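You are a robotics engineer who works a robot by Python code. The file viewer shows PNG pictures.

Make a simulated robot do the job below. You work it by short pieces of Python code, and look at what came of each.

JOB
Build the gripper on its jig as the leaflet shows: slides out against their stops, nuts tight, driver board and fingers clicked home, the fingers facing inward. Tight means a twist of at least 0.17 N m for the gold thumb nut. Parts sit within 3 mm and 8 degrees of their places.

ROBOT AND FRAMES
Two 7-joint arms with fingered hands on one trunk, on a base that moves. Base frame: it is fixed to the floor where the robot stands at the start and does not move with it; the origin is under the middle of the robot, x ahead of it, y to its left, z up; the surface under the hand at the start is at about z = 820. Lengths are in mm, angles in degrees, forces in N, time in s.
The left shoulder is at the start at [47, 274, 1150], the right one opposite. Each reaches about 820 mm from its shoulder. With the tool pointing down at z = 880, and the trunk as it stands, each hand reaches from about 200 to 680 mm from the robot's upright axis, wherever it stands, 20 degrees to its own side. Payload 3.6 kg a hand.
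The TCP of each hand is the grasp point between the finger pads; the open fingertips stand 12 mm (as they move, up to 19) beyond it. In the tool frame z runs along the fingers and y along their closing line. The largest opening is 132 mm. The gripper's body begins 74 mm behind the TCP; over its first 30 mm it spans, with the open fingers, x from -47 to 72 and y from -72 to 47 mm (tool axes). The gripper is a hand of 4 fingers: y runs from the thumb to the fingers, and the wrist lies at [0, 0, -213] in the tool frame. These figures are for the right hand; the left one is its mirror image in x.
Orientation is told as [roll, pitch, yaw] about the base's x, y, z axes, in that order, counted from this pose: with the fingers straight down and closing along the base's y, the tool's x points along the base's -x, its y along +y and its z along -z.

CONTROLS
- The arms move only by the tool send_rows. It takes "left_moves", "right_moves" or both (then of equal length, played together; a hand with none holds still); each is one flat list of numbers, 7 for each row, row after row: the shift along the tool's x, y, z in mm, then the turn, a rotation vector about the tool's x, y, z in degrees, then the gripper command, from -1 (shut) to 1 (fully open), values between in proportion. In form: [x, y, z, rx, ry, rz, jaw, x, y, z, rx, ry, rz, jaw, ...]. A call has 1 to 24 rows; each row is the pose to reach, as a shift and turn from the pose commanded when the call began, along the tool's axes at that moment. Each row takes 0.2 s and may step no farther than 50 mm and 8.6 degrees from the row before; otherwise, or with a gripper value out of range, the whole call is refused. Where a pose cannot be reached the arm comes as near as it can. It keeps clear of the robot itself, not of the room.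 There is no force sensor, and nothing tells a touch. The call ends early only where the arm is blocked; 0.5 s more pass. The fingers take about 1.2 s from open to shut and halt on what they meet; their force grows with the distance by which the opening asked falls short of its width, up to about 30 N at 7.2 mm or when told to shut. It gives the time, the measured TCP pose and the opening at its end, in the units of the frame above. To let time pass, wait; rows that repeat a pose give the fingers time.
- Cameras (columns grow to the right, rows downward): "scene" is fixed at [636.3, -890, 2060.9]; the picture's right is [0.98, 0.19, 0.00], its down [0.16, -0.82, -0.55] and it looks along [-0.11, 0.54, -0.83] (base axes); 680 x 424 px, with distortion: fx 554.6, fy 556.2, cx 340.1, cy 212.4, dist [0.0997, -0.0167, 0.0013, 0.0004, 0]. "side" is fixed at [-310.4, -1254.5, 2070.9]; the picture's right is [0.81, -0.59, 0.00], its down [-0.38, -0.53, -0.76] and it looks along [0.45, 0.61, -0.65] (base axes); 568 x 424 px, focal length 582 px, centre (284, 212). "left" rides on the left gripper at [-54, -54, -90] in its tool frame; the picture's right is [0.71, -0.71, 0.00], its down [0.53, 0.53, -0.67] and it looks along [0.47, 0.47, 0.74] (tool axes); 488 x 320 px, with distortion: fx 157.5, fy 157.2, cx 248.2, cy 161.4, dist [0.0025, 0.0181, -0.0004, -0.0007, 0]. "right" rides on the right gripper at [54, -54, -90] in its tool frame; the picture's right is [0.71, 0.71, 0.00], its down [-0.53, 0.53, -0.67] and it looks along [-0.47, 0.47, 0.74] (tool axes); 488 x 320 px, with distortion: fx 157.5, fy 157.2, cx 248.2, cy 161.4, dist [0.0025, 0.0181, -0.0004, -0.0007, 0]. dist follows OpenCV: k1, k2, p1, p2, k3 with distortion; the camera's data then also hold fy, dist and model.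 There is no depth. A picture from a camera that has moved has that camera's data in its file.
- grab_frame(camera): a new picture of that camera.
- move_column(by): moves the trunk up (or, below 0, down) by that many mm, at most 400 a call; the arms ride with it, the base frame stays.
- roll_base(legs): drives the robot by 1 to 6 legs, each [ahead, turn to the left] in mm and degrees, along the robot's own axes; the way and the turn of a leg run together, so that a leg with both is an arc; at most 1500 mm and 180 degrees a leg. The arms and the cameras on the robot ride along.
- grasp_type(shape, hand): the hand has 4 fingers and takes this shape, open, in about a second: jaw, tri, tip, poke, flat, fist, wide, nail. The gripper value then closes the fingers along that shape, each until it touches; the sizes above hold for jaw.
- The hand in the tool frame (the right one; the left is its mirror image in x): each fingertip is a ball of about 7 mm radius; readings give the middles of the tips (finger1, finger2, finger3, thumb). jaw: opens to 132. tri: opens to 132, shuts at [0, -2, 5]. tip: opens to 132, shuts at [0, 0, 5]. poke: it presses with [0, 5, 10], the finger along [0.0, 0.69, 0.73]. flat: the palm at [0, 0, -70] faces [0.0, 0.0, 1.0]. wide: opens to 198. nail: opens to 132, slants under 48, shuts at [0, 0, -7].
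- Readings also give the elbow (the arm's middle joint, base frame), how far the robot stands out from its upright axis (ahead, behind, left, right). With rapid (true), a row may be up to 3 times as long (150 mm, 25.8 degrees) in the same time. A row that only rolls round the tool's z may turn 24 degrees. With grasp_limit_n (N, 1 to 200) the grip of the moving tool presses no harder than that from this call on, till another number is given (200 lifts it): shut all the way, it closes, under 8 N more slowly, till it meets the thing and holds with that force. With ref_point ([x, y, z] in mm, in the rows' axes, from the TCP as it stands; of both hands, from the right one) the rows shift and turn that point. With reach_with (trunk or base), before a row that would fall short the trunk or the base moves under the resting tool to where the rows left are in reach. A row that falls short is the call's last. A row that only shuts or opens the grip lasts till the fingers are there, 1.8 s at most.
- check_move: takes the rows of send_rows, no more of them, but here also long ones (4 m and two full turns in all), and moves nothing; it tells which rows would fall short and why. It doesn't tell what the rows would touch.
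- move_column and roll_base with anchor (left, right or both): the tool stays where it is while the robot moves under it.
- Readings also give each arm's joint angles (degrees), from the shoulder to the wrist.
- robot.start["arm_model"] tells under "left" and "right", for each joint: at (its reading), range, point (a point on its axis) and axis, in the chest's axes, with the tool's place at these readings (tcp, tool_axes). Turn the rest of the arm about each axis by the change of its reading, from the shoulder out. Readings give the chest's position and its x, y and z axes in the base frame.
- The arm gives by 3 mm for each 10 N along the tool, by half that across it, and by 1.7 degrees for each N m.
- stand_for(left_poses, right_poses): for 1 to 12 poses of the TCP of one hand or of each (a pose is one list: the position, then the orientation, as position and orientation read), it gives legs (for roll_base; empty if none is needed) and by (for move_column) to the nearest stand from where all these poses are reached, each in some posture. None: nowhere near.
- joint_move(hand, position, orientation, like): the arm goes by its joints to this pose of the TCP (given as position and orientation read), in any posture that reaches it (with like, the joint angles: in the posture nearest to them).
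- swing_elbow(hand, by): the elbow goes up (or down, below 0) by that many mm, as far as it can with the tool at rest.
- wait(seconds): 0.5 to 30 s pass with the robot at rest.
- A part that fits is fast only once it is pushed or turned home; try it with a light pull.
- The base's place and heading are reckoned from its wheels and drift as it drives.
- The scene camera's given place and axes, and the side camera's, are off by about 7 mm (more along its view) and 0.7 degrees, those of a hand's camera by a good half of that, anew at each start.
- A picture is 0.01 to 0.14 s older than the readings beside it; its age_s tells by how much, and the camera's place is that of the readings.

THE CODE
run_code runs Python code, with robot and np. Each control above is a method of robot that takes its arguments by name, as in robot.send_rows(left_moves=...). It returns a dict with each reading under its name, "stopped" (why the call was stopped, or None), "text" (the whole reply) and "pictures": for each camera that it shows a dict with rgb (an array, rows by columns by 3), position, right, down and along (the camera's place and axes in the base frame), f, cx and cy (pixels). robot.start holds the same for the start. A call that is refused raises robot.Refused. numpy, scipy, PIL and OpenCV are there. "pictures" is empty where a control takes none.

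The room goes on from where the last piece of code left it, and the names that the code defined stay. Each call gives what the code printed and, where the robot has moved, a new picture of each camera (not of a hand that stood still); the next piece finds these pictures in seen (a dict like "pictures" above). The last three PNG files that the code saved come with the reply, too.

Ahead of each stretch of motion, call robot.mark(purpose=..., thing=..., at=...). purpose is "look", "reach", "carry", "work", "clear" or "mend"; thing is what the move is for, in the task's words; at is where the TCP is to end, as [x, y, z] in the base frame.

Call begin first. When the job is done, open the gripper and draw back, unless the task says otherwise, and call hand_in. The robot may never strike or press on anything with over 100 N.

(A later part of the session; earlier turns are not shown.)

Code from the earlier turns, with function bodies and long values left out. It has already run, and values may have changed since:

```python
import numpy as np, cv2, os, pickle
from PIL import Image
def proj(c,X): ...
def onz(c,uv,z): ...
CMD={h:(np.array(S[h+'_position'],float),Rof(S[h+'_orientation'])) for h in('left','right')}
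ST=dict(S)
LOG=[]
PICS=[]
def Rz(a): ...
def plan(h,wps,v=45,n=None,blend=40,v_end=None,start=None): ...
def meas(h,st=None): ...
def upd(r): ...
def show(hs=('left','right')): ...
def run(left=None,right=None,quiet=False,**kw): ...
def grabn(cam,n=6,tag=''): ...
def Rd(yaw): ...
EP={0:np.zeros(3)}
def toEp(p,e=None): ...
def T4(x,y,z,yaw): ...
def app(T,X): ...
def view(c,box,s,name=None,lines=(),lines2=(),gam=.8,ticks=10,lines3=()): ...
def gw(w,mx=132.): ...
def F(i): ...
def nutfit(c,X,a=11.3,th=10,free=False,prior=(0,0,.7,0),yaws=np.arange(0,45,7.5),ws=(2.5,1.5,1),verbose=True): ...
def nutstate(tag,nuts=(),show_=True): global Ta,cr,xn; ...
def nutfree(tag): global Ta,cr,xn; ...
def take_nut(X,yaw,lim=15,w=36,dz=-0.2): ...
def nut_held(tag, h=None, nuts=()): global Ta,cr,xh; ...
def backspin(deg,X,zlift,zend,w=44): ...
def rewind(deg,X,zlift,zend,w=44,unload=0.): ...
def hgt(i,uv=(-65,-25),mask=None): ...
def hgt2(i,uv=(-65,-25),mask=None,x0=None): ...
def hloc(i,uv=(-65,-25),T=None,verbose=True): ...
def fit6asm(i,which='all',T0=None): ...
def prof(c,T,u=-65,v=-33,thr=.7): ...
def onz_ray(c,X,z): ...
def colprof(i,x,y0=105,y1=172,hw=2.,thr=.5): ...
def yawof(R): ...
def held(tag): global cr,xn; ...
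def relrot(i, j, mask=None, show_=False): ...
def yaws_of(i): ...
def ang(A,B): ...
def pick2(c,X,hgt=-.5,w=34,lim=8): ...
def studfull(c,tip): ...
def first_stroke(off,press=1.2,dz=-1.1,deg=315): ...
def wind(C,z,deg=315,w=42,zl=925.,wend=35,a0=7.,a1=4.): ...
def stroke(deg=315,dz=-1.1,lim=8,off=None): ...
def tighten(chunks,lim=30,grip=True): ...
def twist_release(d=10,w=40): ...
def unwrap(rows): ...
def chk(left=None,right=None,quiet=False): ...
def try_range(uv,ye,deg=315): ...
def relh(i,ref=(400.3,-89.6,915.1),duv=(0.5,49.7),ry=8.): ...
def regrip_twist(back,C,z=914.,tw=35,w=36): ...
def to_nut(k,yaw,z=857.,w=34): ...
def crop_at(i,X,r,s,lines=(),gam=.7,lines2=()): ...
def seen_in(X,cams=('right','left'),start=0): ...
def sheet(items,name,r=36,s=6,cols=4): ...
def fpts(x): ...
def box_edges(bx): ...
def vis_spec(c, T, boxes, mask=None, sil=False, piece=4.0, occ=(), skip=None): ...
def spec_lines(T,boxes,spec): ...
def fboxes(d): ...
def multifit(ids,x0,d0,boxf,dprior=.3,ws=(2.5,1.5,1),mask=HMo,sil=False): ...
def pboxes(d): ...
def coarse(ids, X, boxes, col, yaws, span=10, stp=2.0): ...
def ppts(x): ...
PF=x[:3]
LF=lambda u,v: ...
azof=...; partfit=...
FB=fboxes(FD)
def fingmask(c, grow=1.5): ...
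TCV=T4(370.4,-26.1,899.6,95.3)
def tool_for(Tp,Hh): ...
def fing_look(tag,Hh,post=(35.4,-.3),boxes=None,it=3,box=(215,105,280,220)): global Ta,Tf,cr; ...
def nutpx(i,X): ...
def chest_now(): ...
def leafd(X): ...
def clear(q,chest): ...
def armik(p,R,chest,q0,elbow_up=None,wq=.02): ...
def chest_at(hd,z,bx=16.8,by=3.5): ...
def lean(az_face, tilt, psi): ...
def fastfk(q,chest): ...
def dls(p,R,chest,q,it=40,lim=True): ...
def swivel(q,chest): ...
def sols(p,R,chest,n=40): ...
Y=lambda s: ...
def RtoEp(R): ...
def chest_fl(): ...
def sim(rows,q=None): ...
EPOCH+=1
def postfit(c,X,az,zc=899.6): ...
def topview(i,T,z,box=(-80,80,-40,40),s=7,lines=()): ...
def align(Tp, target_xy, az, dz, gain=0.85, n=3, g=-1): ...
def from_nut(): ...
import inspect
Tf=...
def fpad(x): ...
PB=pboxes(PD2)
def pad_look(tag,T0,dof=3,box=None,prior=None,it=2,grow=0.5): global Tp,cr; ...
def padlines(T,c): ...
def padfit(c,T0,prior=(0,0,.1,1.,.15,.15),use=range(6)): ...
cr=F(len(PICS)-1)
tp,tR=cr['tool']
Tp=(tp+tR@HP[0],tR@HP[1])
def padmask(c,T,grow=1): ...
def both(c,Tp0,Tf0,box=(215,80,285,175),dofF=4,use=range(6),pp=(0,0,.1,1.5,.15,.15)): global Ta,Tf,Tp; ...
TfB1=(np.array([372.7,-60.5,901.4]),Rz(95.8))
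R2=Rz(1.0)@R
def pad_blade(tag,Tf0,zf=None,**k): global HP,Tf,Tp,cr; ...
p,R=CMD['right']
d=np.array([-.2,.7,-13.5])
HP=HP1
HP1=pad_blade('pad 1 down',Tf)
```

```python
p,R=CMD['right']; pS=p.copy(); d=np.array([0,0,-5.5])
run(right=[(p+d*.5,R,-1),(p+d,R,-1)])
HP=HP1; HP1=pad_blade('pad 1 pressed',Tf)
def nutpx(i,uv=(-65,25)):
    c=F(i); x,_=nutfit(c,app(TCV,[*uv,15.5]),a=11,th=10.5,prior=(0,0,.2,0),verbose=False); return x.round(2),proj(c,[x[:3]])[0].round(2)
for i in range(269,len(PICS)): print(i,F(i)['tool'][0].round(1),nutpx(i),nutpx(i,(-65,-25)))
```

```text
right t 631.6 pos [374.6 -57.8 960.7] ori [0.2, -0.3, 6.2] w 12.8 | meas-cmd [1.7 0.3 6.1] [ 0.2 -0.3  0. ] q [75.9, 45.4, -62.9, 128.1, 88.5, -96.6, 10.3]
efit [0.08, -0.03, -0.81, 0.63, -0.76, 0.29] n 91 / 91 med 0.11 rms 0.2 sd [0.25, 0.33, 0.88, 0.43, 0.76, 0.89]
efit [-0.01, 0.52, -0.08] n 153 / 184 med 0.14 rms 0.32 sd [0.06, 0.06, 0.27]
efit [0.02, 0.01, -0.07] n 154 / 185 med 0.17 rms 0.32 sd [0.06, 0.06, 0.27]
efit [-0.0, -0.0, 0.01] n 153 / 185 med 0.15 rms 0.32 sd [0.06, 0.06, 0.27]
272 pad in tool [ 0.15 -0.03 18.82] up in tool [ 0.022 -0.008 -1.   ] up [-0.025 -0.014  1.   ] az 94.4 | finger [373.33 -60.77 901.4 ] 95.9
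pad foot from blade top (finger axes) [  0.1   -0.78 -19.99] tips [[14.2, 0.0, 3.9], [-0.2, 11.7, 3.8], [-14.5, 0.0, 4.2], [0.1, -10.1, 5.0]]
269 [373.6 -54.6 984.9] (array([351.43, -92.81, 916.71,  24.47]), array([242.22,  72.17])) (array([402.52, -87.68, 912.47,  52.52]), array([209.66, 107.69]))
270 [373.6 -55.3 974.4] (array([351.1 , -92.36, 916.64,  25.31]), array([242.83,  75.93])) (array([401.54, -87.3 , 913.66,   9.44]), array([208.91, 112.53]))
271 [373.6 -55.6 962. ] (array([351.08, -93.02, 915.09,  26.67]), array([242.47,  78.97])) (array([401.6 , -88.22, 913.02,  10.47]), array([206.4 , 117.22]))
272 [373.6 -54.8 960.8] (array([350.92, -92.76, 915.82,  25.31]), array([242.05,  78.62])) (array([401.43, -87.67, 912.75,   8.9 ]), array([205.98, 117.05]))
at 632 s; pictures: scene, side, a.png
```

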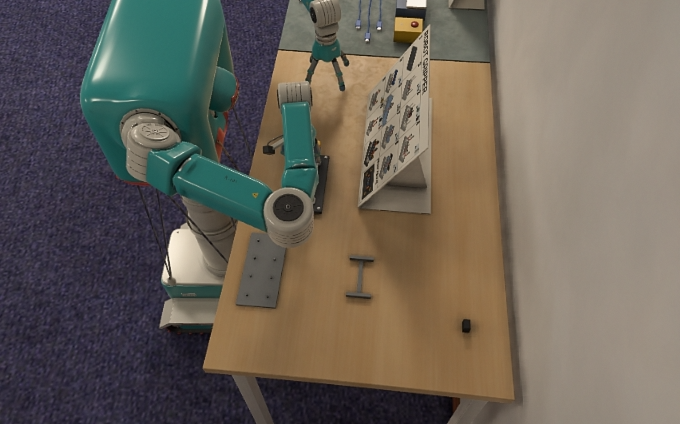

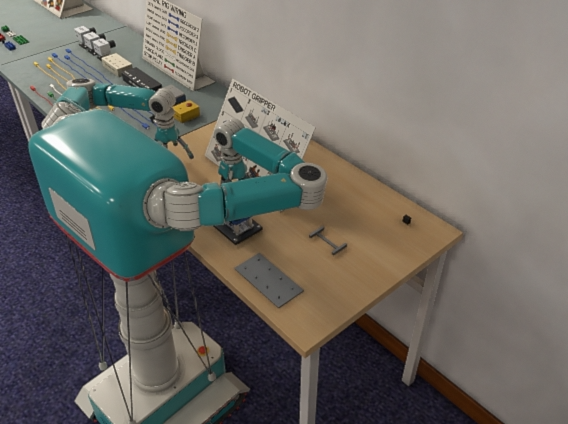

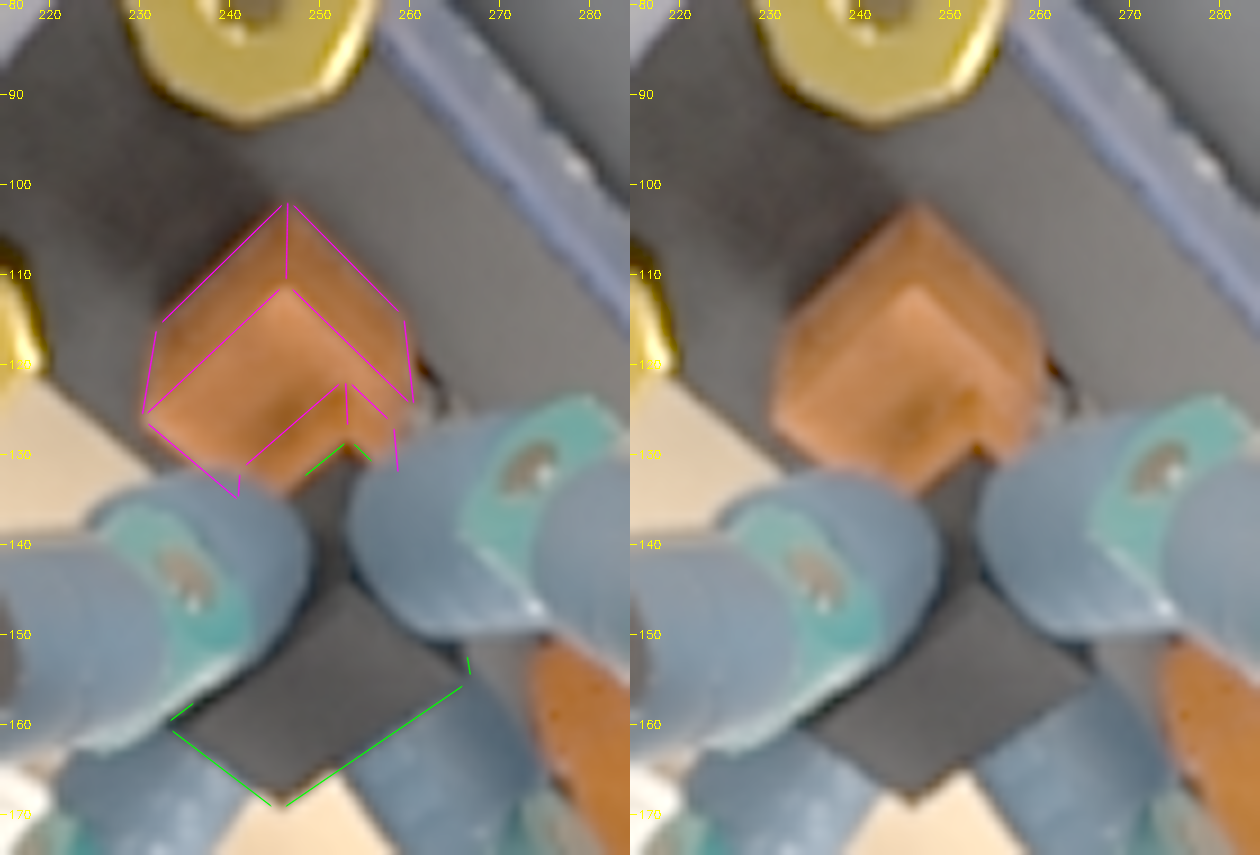

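```python
robot.mark(purpose='clear',thing='near pad',at=[373.4,-55.6,962])
p,R=CMD['right']; pq=pS+[.3,-1.0,0.6]
run(right=[(pq,R,-1),(pq,R,gw(40))])
cr=grabn('right',10,'pad 1 released'); cr=F(len(PICS)-1); m=fingmask(cr,grow=0.)
for k in range(2): Tp,Lp=partfit(cr,Tp,PB,mask=m,dof=6,prior=np.array([0,0,.1,.5,.15,.15]),ws=(3,2,1.2),sil=True)
m=padmask(cr,Tp)
for i in range(3): Tf,Lf=partfit(cr,Tf,FB,mask=m,dof=3,prior=np.array([0,0,1.]),ws=(3,2,1.2))
print((Tf[1].T@(Tp[0]-app(Tf,[5.85,0,60.6]))).round(2),Tp[1][:,2].round(3),azof(Tp),azof(Tf)); from_nut()
box=(205,70,295,185); a=view(cr,box,7,lines=Lp,lines2=Lf,gam=.5); b=view(cr,box,7,gam=.45); Image.fromarray(np.hstack([a,b])).save('a.png')
for r in LOG[-40:]:
    k=[x for x in r if 'base' in x or 'heading' in x]
    if 580<r.get('t',0)<606: print(r['t'],{x:r[x] for x in k})
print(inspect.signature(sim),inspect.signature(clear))
```

```text
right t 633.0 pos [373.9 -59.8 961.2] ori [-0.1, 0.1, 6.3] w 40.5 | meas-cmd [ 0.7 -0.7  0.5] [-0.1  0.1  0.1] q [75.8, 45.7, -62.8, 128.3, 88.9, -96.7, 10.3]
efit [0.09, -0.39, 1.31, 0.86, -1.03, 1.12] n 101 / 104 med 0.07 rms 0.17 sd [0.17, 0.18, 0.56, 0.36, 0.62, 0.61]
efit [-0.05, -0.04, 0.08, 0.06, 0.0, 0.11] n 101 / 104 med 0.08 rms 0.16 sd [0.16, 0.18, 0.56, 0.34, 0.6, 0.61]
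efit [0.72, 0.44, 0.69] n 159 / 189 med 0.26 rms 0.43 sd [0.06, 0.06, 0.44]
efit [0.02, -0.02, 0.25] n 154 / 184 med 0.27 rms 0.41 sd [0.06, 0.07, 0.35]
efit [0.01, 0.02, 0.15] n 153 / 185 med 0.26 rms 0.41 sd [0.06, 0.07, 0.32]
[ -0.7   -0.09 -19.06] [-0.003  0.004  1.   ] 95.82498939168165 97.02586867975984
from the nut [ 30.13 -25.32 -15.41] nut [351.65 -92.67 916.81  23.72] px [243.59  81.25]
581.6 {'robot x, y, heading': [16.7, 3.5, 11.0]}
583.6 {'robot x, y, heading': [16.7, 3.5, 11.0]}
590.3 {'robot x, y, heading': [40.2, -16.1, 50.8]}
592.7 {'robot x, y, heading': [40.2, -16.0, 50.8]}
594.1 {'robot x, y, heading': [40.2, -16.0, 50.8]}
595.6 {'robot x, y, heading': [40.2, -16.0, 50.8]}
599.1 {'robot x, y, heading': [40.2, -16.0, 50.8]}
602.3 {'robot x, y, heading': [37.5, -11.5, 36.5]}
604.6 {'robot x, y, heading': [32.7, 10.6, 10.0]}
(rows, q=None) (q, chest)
at 633 s; pictures: scene, right, side, a.png
```

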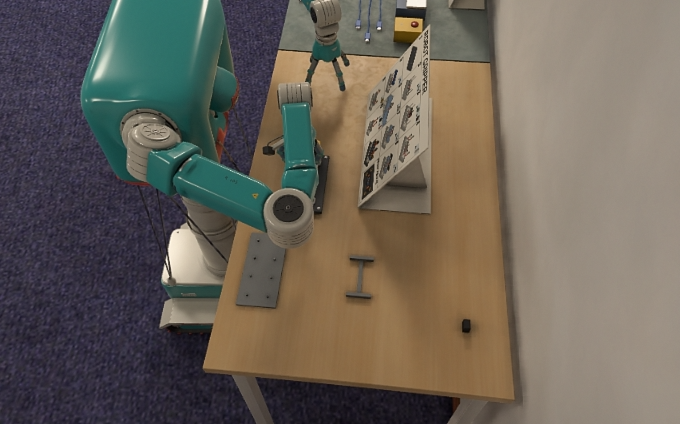

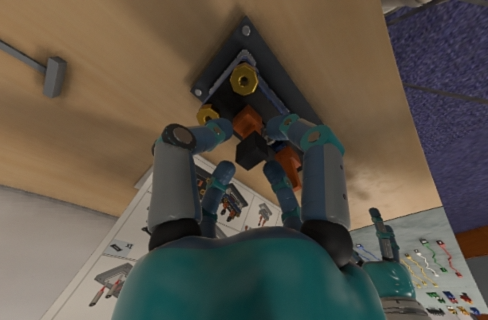

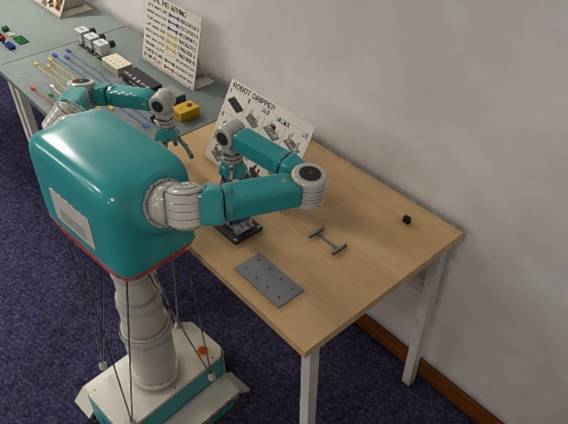

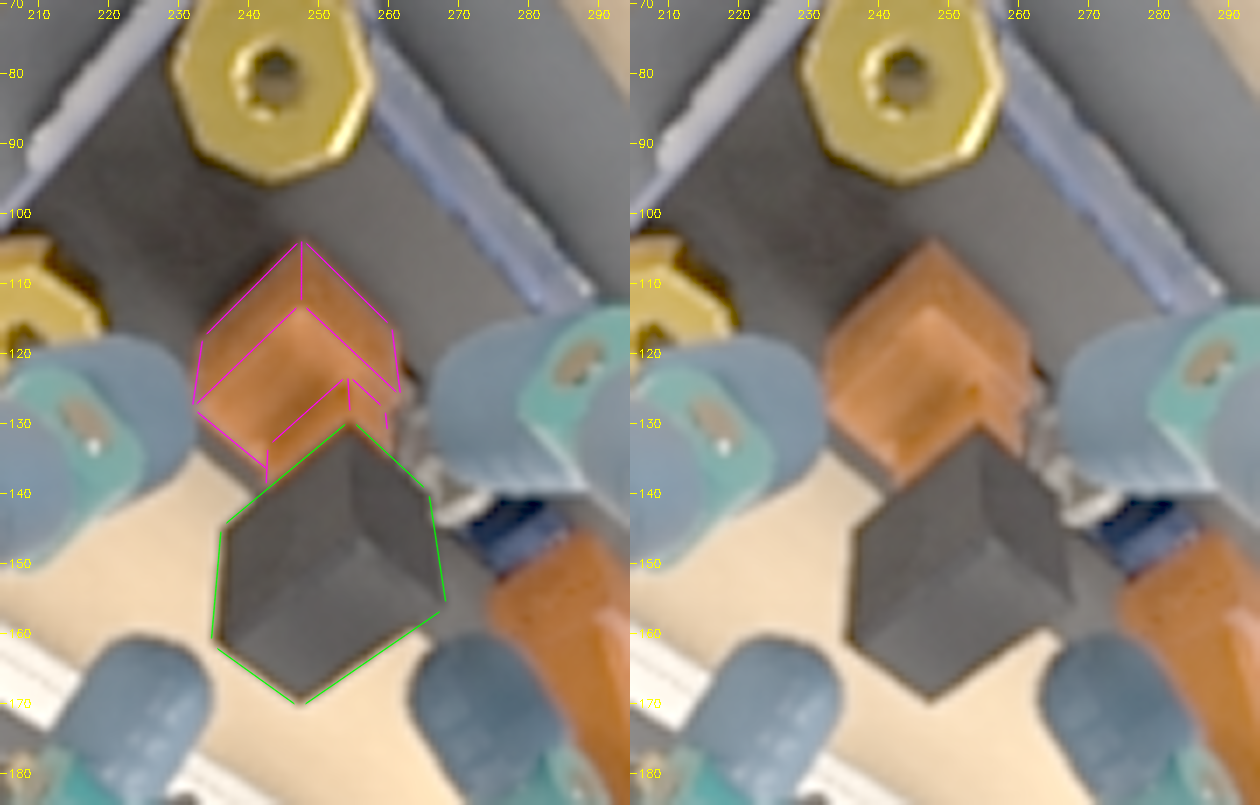

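```python
print({k:v for k,v in ST.items() if k not in('text',) and ('chest' in k or 'stand' in k or 'robot' in k or 'elbow' in k)})
print([(i,PICS[i].get('tag'),PICS[i].get('name',PICS[i].get('cam'))) for i in range(240,len(PICS)) if 'tool' not in F(i)])
s1=grabn('scene',6,'after pad 1'); s1=F(len(PICS)-1); s2_=grabn('side',6,'after pad 1'); s2_=F(len(PICS)-1)
view(s1,(70,0,400,300),3,name='a.png',ticks=20); view(s2_,(20,80,320,380),3,name='b.png',ticks=20)
Rfp=RtoEp(lean(PF[2],5,PF[2])); pm=toEp([700,-318,915])
p,R=CMD['right']; r1=[(np.r_[p[:2],974],R,gw(42)),(np.r_[p[:2]+[1,-2],994],R,gw(42))]
rows=r1+plan('right',[(np.array([430,-190,995.]),R,gw(42)),(np.array([560,-275,960.]),Rfp,gw(42)),(pm,Rfp,gw(42))],v=45,blend=50,start=r1[-1]); chk(right=rows); print(len(rows)); print(sim(rows))
```

```text
{'left_elbow': [167.6, 560.4, 1084.8], 'right_elbow': [425.3, -343.1, 1141.4], 'robot x, y, heading': [32.7, 10.6, 10.0], 'stands out': [442.0, 258.0, 588.0, 478.0], 'chest position': [40.5, 11.9, 1153.7], 'chest axes': [[0.9848, 0.1717, -0.0276], [-0.1718, 0.9851, 0.0], [0.0272, 0.0048, 0.9996]]}
[]
every row is in reach
14
([([373, -59, 974], 'hand', 160, 97, np.float64(0.0)), ([374, -61, 994], 'hand', 170, 96, np.float64(0.0)), ([381, -78, 994], 'hand', 165, 96, np.float64(0.0)), ([395, -110, 994], 'hand', 156, 96, np.float64(0.0)), ([413, -150, 995], 'hand', 151, 95, np.float64(0.0)), ([437, -187, 992], 'hand', 148, 93, np.float64(0.0)), ([469, -216, 984], 'hand', 141, 92, np.float64(0.0)), ([505, -239, 975], 'hand', 136, 92, np.float64(0.0)), ([541, -262, 965], 'hand', 140, 91, np.float64(0.0)), ([579, -281, 954], 'hand', 148, 92, np.float64(0.0)), ([618, -296, 941], 'hand', 160, 93, np.float64(0.0)), ([658, -310, 928], 'hand', 177, 94, np.float64(0.0)), ([684, -319,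 919], 'hand', 189, 95, np.float64(0.0)), ([697, -324, 915], 'wrist', 193, 96, np.float64(0.0))], array([ 68.38871956,  56.14625636, -58.69786556,  55.23648135,
        81.70528542, -84.39485388, -74.13757439]))
at 633 s; pictures: scene, side, a.png, b.png
```

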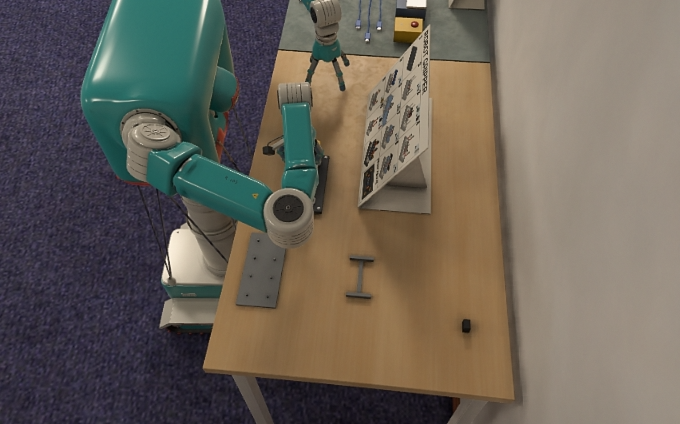

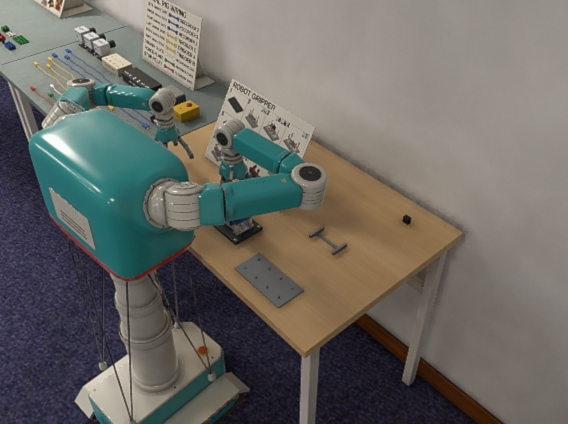

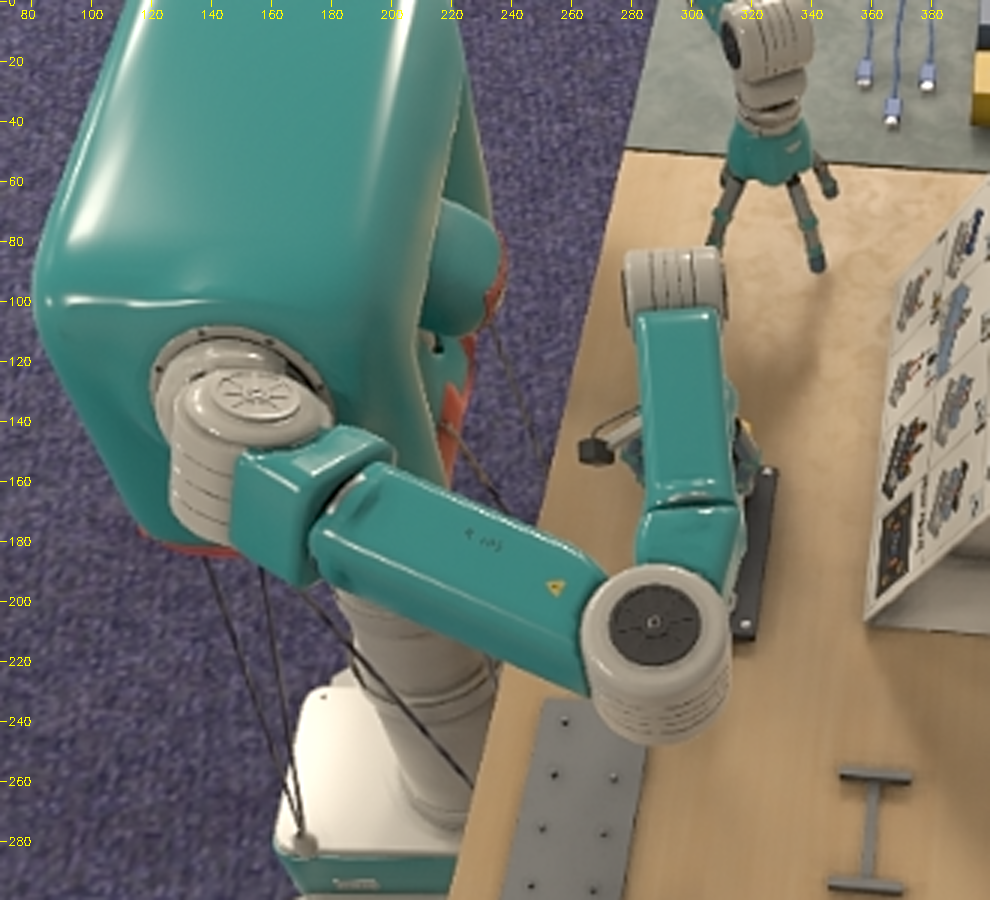

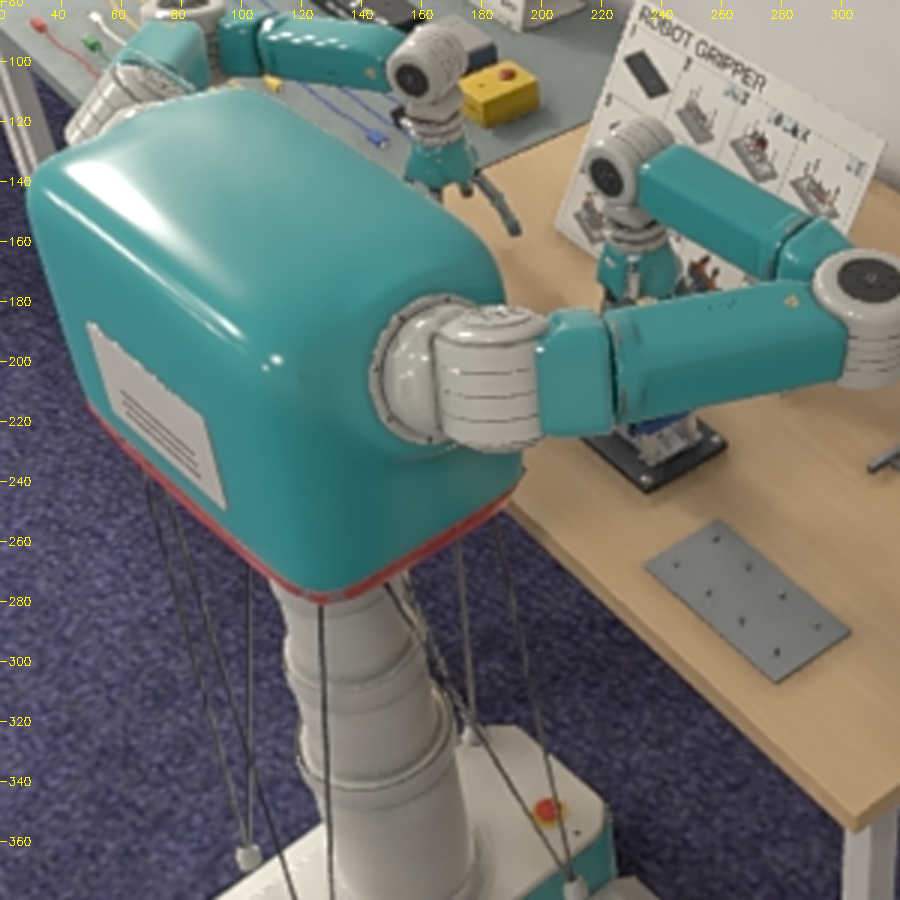

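```python
def tri2(c1,p1,c2,p2):
    from scipy.optimize import least_squares
    r=least_squares(lambda X:np.r_[proj(c1,[X])[0]-p1,proj(c2,[X])[0]-p2],[100,-100,900.]); return r.x,r.fun
rr,e=tri2(s1,(121,182),s2_,(126,279)); print('rear right bottom',rr.round(0),e.round(1))
fr=onz(s2_,(189,245),rr[2]); print('front right bottom',np.round(fr,0), proj(s1,[np.ravel(fr)]))
an,e=tri2(s1,(170,280),s2_,(211,376)); print('stay anchor',an.round(0),e.round(1))
print('table corner',np.round(onz(s1,(204,368),821),0),np.round(onz(s1,(277,50),821),0))
fr=np.ravel(fr); b0=np.array([32.7,10.6,0]); rel=Rz(-10)@(fr-b0); print(rel)
for b,h in(((40.2,-16),50.8),((55,-8),46),((52,-5),42)):
    print(h,(np.r_[b,0]+Rz(h)@rel).round(0))
```

```text
rear right bottom [ -38. -198.  958.] [-0.3 -2.3  1.6  1.9]
front right bottom [ 154. -175.  958.] [[200.99976843 184.43503405]]
stay anchor [  63. -340.  658.] [  2.1  12.7 -10.1  -9. ]
table corner [ 264. -562.  821.] [163. 472. 821.]
[  87.08825675 -203.79573303  958.06372701]
50.8 [253. -77. 958.]
46 [262. -87. 958.]
42 [253. -98. 958.]
at 633 s; pictures: none, as the robot has not moved
```

```python
an,e=tri2(s1,(170,280),s2_,(132,423)); print('rear right anchor',an.round(0),e.round(1), (Rz(-10)@(an-b0)).round(0))
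for za in (an[2],):
    A_=np.ravel(onz(s2_,(211,375),za)); print('front right anchor',(Rz(-10)@(A_-b0)).round(0),'front left',(Rz(-10)@(np.ravel(onz(s2_,(177,324),za))-b0)).round(0))
    from scipy.optimize import least_squares as lsq
    # top of the stay: on the line seen in both cameras
    tops=[]
    for px in ((186,254),(172,259),(149,274)):
        for z in (958,): 
            X=np.ravel(onz(s2_,px,z)); print(px,(Rz(-10)@(X-b0)).round(0),proj(s1,[X,X+(A_-X)*.2,X+(A_-X)*.4]).round(0).tolist()); tops.append(X)
e0=np.array([264,-562.]); e1=np.array([163,472.]); nn=np.array([-(e1-e0)[1],(e1-e0)[0]]); nn/=np.linalg.norm(nn)
X=tops[0]; 
for z in (821,790):
  S_=X+(A_-X)*(X[2]-z)/(X[2]-A_[2]); rel=Rz(-10)@(S_-b0)
  for b,h in(((32.7,10.6),10),((40.2,-16),50.8),((55,-8),46),((45,-12),47)):
    Q=np.r_[b,0]+Rz(h)@rel; print(z,b,h,Q.round(0),'gap',round(nn@(Q[:2]-e0)))
```

```text
rear right anchor [-127. -135.  257.] [-0.1 -0.4  0.3  0.3] [-183. -116.  257.]
front right anchor [ 122. -164.  257.] front left [181. 106. 257.]
(186, 254) [  59. -225.  958.] [[188.0, 192.0], [206.0, 219.0], [221.0, 242.0]]
(172, 259) [  22. -213.  958.] [[173.0, 187.0], [195.0, 215.0], [214.0, 239.0]]
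(149, 274) [ -53. -213.  958.] [[141.0, 187.0], [172.0, 215.0], [198.0, 239.0]]
821 (32.7, 10.6) 10 [ 140. -187.  821.] gap 87
821 (40.2, -16) 50.8 [251. -95. 821.] gap -32
821 (55, -8) 46 [ 258. -104.  821.] gap -39
821 (45, -12) 47 [ 250. -105.  821.] gap -30
790 (32.7, 10.6) 10 [ 143. -184.  790.] gap 84
790 (40.2, -16) 50.8 [250. -91. 790.] gap -32
790 (55, -8) 46 [ 258. -101.  790.] gap -39
790 (45, -12) 47 [ 250. -101.  790.] gap -31
at 633 s; pictures: none, as the robot has not moved
```

```python
def plane(c,p1,p2):
    o=np.array(c['position']); a=np.ravel(onz(c,p1,500))-o; b=np.ravel(onz(c,p2,500))-o; n=np.cross(a,b); n/=np.linalg.norm(n); return n,n@o
def line_at(P1,P2,z): return np.r_[np.linalg.solve(np.array([P1[0][:2],P2[0][:2]]),[P1[1]-P1[0][2]*z,P2[1]-P2[0][2]*z]),z]
Ps=plane(s2_,(186,256),(209,371)); 
for nm,Pc in(('front a',plane(s1,(217.5,141),(238,170))),('front b',plane(s1,(234,106),(250,153)))):
    print(nm,[(Rz(-10)@(line_at(Ps,Pc,z)-b0)).round(0).tolist() for z in(958,821,300)])
Pc=plane(s1,(217.5,141),(238,170))
for z in (821,790):
  rel=Rz(-10)@(line_at(Ps,Pc,z)-b0)
  for b,h in(((32.7,10.6),10),((40.2,-16),50.8),((55,-8),46),((45,-12),47)):
    Q=np.r_[b,0]+Rz(h)@rel; print(z,b,h,Q.round(0),'gap',round(nn@(Q[:2]-e0)))
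```

```text
front a [[132.0, -102.0, 958.0], [152.0, -76.0, 821.0], [228.0, 23.0, 300.0]]
front b [[170.0, -39.0, 958.0], [178.0, -32.0, 821.0], [210.0, -8.0, 300.0]]
821 (32.7, 10.6) 10 [196. -38. 821.] gap 17
821 (40.2, -16) 50.8 [195.  54. 821.] gap 8
821 (55, -8) 46 [215.  49. 821.] gap -11
821 (45, -12) 47 [204.  47. 821.] gap 0
790 (32.7, 10.6) 10 [199. -31. 790.] gap 13
790 (40.2, -16) 50.8 [194.  61. 790.] gap 9
790 (55, -8) 46 [214.  56. 790.] gap -11
790 (45, -12) 47 [203.  55. 790.] gap 1
at 633 s; pictures: none, as the robot has not moved
```

```python
def virt(P,R,turn):
    piv=np.array([32.7,10.6,0])+Rz(10)@[40,0,0]; return piv+Rz(-turn)@(np.array(P,float)-piv),Rz(-turn)@R
bA=app(TCV,[29.4,-.3,61.9]); print(bA)
def test(turn,tilt):
    Rf=lean(PF[2],tilt,PF[2]); RA=Rz(95.5-180-PF[2])@Rf
    pk=np.array([PF[0],PF[1],837.3])-Rf@[0,0,5]; pa=np.r_[bA[:2],958.5]-RA@[0,0,5]; pm=np.array([690,-315,915.])
    W_=[(toEp([430,-190,995.]),RtoEp(Rd(6))),(toEp(pm),RtoEp(Rf))]
    seq=[(pm,Rf,turn/2),(pm,Rf,turn),(pk+[0,0,42],Rf,turn),(pk,Rf,turn),(pk+[0,0,45],Rf,turn),(np.array([640,-280,965.]),Rz(-25)@Rf,turn),(np.array([520,-170,995.]),Rz(-50)@Rf,turn),(np.array([455,-70,1002.]),Rz(-72)@Rf,turn),(pa+[0,0,34],RA,turn),(pa-[0,0,7],RA,turn)]
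    for P,R,t in seq:
        P,R=virt(P,R,t); W_.append((toEp(P),RtoEp(R)))
    rows=[(w[0],w[1],gw(42)) for w in W_]; print('turn',turn,'tilt',tilt,chk(right=rows,quiet=True)[:400])
    return rows
for turn,tilt in((25,10),(27,8),(28,10),(23,12),(30,6)): rw=test(turn,tilt)
```

```text
[367.98302214   3.2020173  961.5       ]
turn 25 tilt 10 every row is in reach
turn 27 tilt 8 every row is in reach
turn 28 tilt 10 every row is in reach
turn 23 tilt 12 every row is in reach
turn 30 tilt 6 right hand would fall short: row 11, 12 (row 11: joint 1, 2 at its end (1 is at the shoulder); short by 12.0 mm and 2.0 degrees; another posture of the arm reaches the last pose; with reach_with the robot looks for a place from which the rows are in reach)
at 633 s; pictures: scene, side
```

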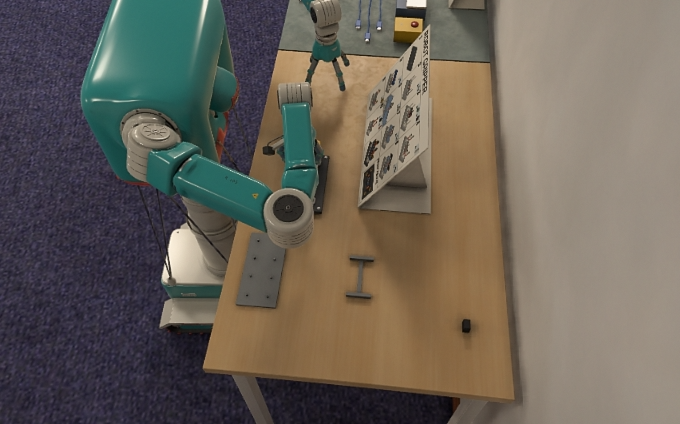

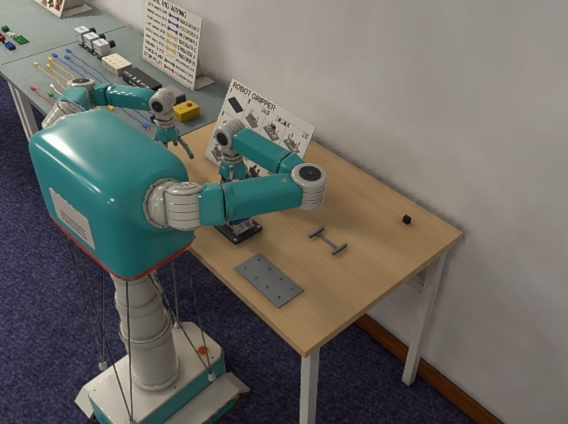

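```python
def test(turn,tilt,tilt2):
    Rf=lean(PF[2],tilt,PF[2]); RA=Rz(95.5-180-PF[2])@lean(PF[2],tilt2,PF[2])
    pk=np.array([PF[0],PF[1],837.3])-Rf@[0,0,5]; pa=np.r_[bA[:2],958.5]-RA@[0,0,5]; pm=np.array([690,-315,915.])
    W_=[(toEp([430,-190,995.]),RtoEp(Rd(6))),(toEp(pm),RtoEp(Rf))]
    seq=[(pm,Rf,turn/2),(pm,Rf,turn),(pk+[-15,0,42],Rf,turn),(pk,Rf,turn),(pk+[-15,0,45],Rf,turn),(np.array([640,-280,965.]),Rz(-25)@Rf,turn),(np.array([520,-170,995.]),Rz(-50)@Rf,turn),(np.array([455,-70,1002.]),Rz(-72)@Rf,turn),(pa+[0,0,34],RA,turn),(pa-[0,0,7],RA,turn)]
    for P,R,t in seq:
        P,R=virt(P,R,t); W_.append((toEp(P),RtoEp(R)))
    rows=[(w[0],w[1],gw(42)) for w in W_]; print('turn',turn,'tilt',tilt,tilt2,chk(right=rows,quiet=True)[:150])
    return rows
for a in((16,10,5),(19,10,5),(22,10,4),(22,7,2),(25,6,2),(25,4,0),(22,4,0),(19,7,0),(25,10,4)): rw=test(*a)
```

```text
turn 16 tilt 10 5 right hand would fall short: row 6 (row 6: the arm is stretched; short by 13.0 mm and 0.0 degrees; another posture of the arm reaches the last pose; w
turn 19 tilt 10 5 every row is in reach
turn 22 tilt 10 4 every row is in reach
turn 22 tilt 7 2 every row is in reach
turn 25 tilt 6 2 every row is in reach
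turn 25 tilt 4 0 every row is in reach
turn 22 tilt 4 0 right hand would fall short: row 6 (row 6: the arm is stretched; short by 10.0 mm and 0.0 degrees; another posture of the arm reaches the last pose; w
turn 19 tilt 7 0 right hand would fall short: row 6 (row 6: the arm is stretched; short by 9.0 mm and 0.0 degrees; another posture of the arm reaches the last pose; wi
turn 25 tilt 10 4 every row is in reach
at 633 s; pictures: scene, side
```

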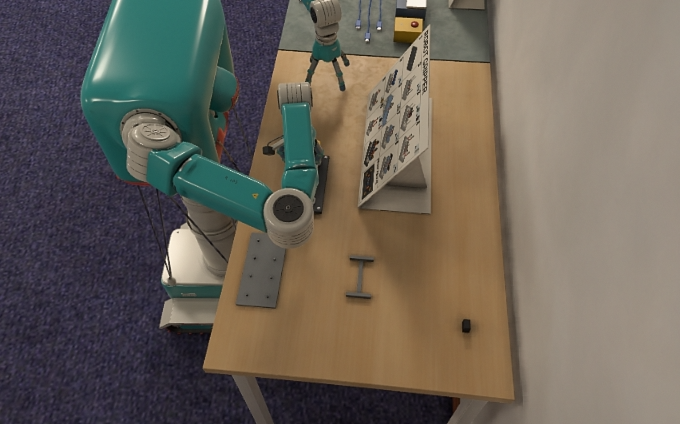

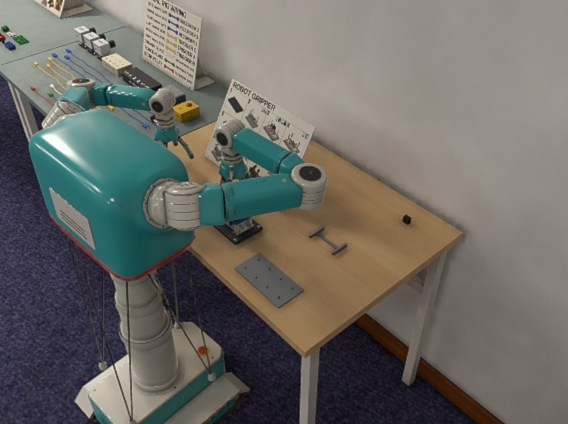

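```python
Rfp=RtoEp(lean(PF[2],8,PF[2])); pm=toEp([700,-318,915])
p,R=CMD['right']; r1=[(np.r_[p[:2],974],R,gw(42)),(np.r_[p[:2]+[1,-2],994],R,gw(42))]
rows=r1+plan('right',[(np.array([430,-190,995.]),R,gw(42)),(np.array([560,-275,960.]),Rfp,gw(42)),(pm,Rfp,gw(42))],v=45,blend=50,start=r1[-1]); t=chk(right=rows)
if 'every row' in t:
    robot.mark(purpose='reach',thing='far pad',at=[700,-318,915])
    run(right=rows)
    r=robot.roll_base(legs=[[0,23]],anchor='right'); upd(r); print(r['stopped'],r['text'][:300]); 
    old=EP[EPOCH]; EPOCH+=1; EP[EPOCH]=old; pc=CMD['right']
    for h in('left','right'): CMD[h]=meas(h)
    show(); print(ST['robot x, y, heading'],pc[0])
    cr=grabn('right',10,'far pad approach'); cr=F(len(PICS)-1); m=fingmask(cr,grow=1.)
    Tp=T4(PF[0],PF[1],821,PF[2]); L0=spec_lines(Tp,PB,vis_spec(cr,Tp,PB,np.zeros_like(m)))
    q=proj(cr,[Tp[0]+[0,0,12]])[0]; print(q); view(cr,(q[0]-45,q[1]-40,q[0]+45,q[1]+40),10,name='a.png',lines=L0,gam=.5)
```

```text
every row is in reach
right t 636.3 pos [ 696.5 -325.2  916.7] ori [0.1, -7.8, 5.8] w 42.4 | meas-cmd [-0.8 -1.1  1.7] [0.1 0.2 0.2] q [66.5, 58.7, -57.2, 60.8, 80.7, -82.3, -71.6]
None t: 640.4
left_position: [197.3, 441.0, 878.9]
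left_orientation: [0.2, -0.1, 162.0]
left_grip_width: 132.0
left_shape: jaw
left_fingertips: [[-73.4, -0.1, 5.8], [0.3, 71.8, 6.6], [73.3, -0.2, 5.2], [-0.7, -72.4, 5.7]]
left_joint angles: [47.2, 66.3, -50.3, 122.2, -103.2, 91.7, 100.7]
left_elbow: [-69
left t 640.4 pos [197.3 441.  878.9] ori [0.2, -0.1, 162.0] w 132.0 | meas-cmd [0. 0. 0.] [0. 0. 0.] q [47.2, 66.3, -50.3, 122.2, -103.2, 91.7, 100.7]
right t 640.4 pos [ 695.3 -323.5  917.3] ori [0.0, -7.9, 6.1] w 42.4 | meas-cmd [0. 0. 0.] [0. 0. 0.] q [34.2, 104.2, -53.1, 94.5, 99.8, -61.6, -59.9]
[41.4, -5.4, 33.2] [ 697.29804225 -324.12733789  915.        ]
[166.97007997 129.82427548]
at 640 s; pictures: scene, right, left, side, a.png
```

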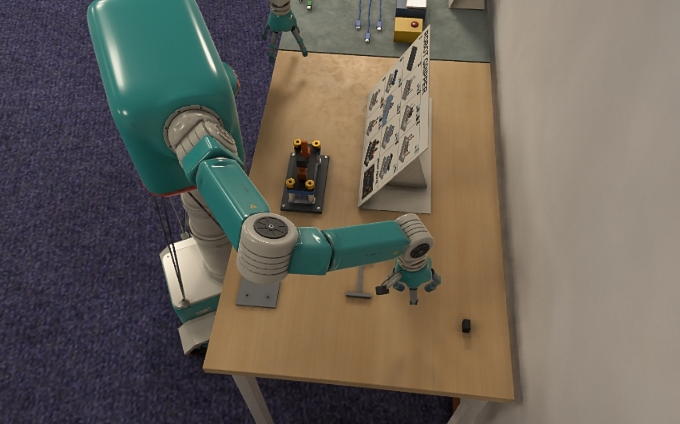

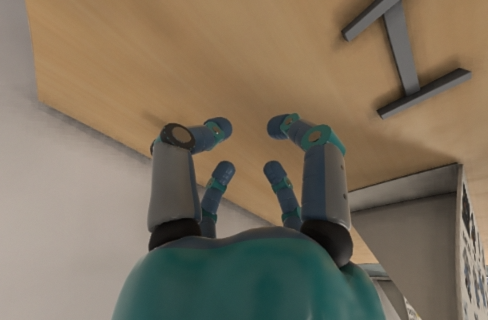

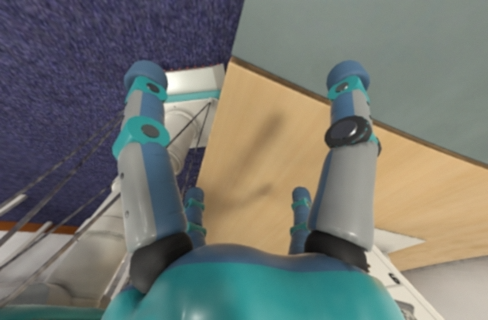

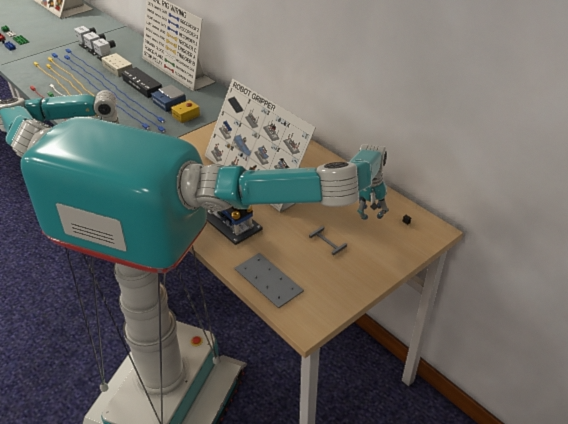

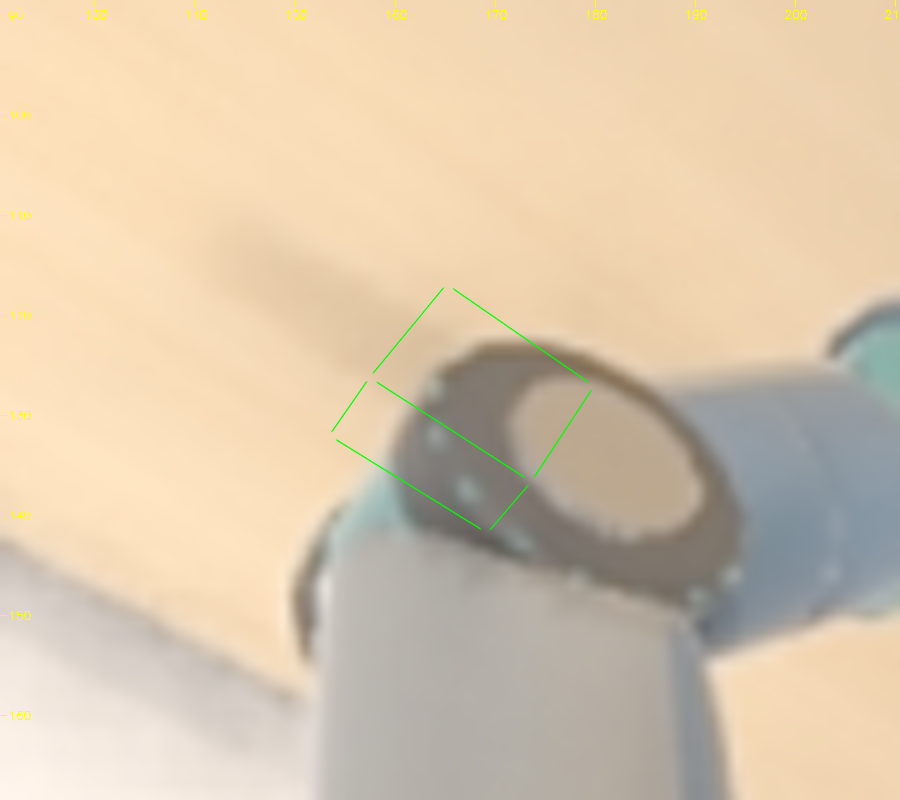

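```python
hov=toEp([PF[0]-6,PF[1]+7,884]); rows=plan('right',[(hov,Rfp,gw(42))],v=42); t=chk(right=rows+[(hov+[6,0,-42],Rfp,gw(36))]); print(len(rows))
if 'every row' in t:
    robot.mark(purpose='reach',thing='far pad',at=[float(PF[0])-6,float(PF[1])+7,884])
    run(right=rows)
    cr=grabn('right',10,'far pad hover'); cr=F(len(PICS)-1); m=fingmask(cr,grow=1.)
    Tp=T4(PF[0],PF[1]+7,821,PF[2]); L0=spec_lines(Tp,PB,vis_spec(cr,Tp,PB,np.zeros_like(m)))
    q=proj(cr,[Tp[0]+[0,0,12]])[0]; print(q); view(cr,(q[0]-45,q[1]-40,q[0]+45,q[1]+40),10,name='a.png',lines=L0,gam=.5)
```

```text
every row is in reach
5
right t 641.9 pos [ 813.7 -359.5  884.4] ori [0.1, -7.9, 5.7] w 42.4 | meas-cmd [-0.8 -0.   0.4] [0.1 0.1 0.1] q [47.5, 78.5, -52.4, 45.7, 93.5, -73.2, -86.1]
[248.35582291 122.76859848]
at 642 s; pictures: scene, right, side, a.png
```

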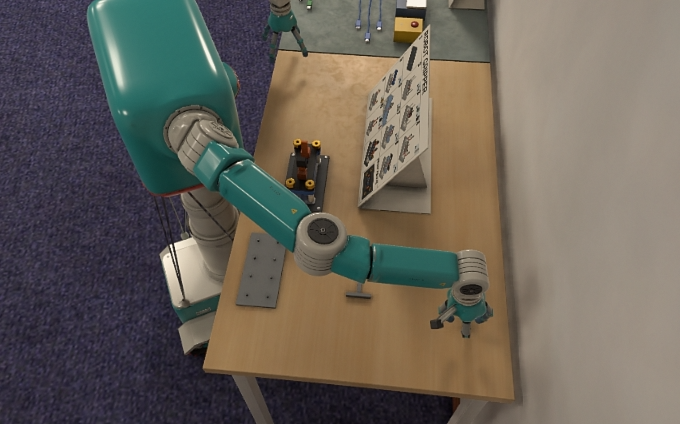

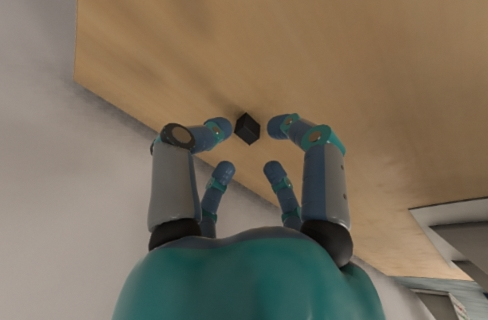

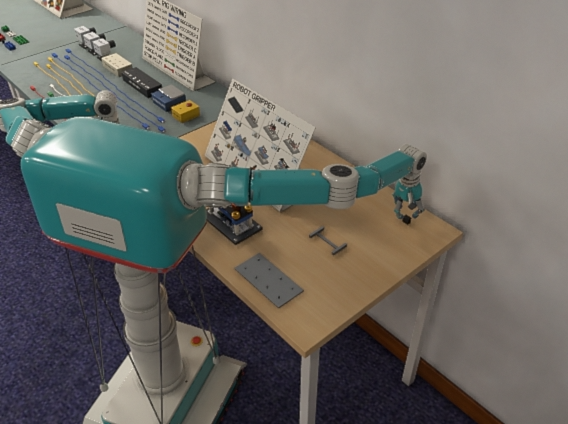

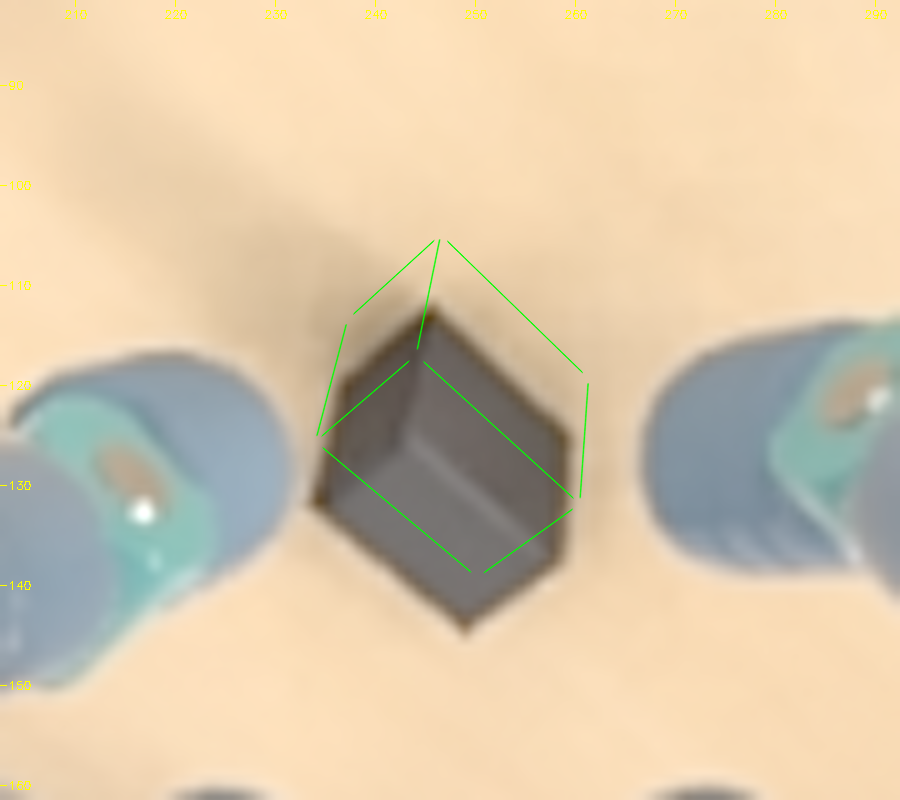

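```python
X=np.ravel(onz(cr,(248.9,144.8),843.4)); Tp=(np.r_[(X-Rz(PF[2])@[7.2,11.3,0])[:2],821],Rz(PF[2]))
for k in range(3): Tp,L=partfit(cr,Tp,PB,mask=m,dof=3,ws=(3,2,1.2))
print(Tp[0].round(2),azof(Tp)); Tq=Tp
for k in range(2): Tq,L2=partfit(cr,Tq,PB,mask=m,dof=4,ws=(2,1.2))
print(Tq[0].round(2),azof(Tq),cr['tool'][0])
view(cr,(q[0]-45,q[1]-35,q[0]+45,q[1]+45),10,name='a.png',lines=L,gam=.4)
TpF=Tp
Rf=lean(azof(Tp),8,azof(Tp)); pk=np.r_[Tp[0][:2],837.0]-Rf@[0,0,5]; print(pk); chk(right=[(toEp(pk),RtoEp(Rf),gw(36))])
for tl in(4,6): Rx=lean(azof(Tp),tl,azof(Tp)); chk(right=[(toEp(pk),RtoEp(Rx),gw(36))])
```

```text
efit [-0.24, 0.07, -0.96] n 139 / 152 med 0.13 rms 0.26 sd [0.06, 0.07, 0.42]
efit [-0.0, -0.01, -0.03] n 138 / 152 med 0.14 rms 0.24 sd [0.06, 0.07, 0.42]
efit [0.01, 0.01, -0.01] n 138 / 152 med 0.13 rms 0.24 sd [0.06, 0.07, 0.41]
[ 829.35 -346.98  821.  ] 5.1298145655140175
efit [-0.94, -0.88, -0.26, 1.77] n 137 / 152 med 0.1 rms 0.2 sd [0.26, 0.24, 0.41, 0.47]
efit [-0.04, -0.04, 0.1, 0.06] n 137 / 152 med 0.09 rms 0.18 sd [0.25, 0.24, 0.41, 0.47]
[ 828.36 -347.91  822.83] 4.9620326574642695 [ 816.67040566 -352.09517242  883.7293769 ]
[ 828.65300072 -347.04462577  841.95134034]
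every row is in reach
every row is in reach
every row is in reach
at 642 s; pictures: scene, side, a.png
```

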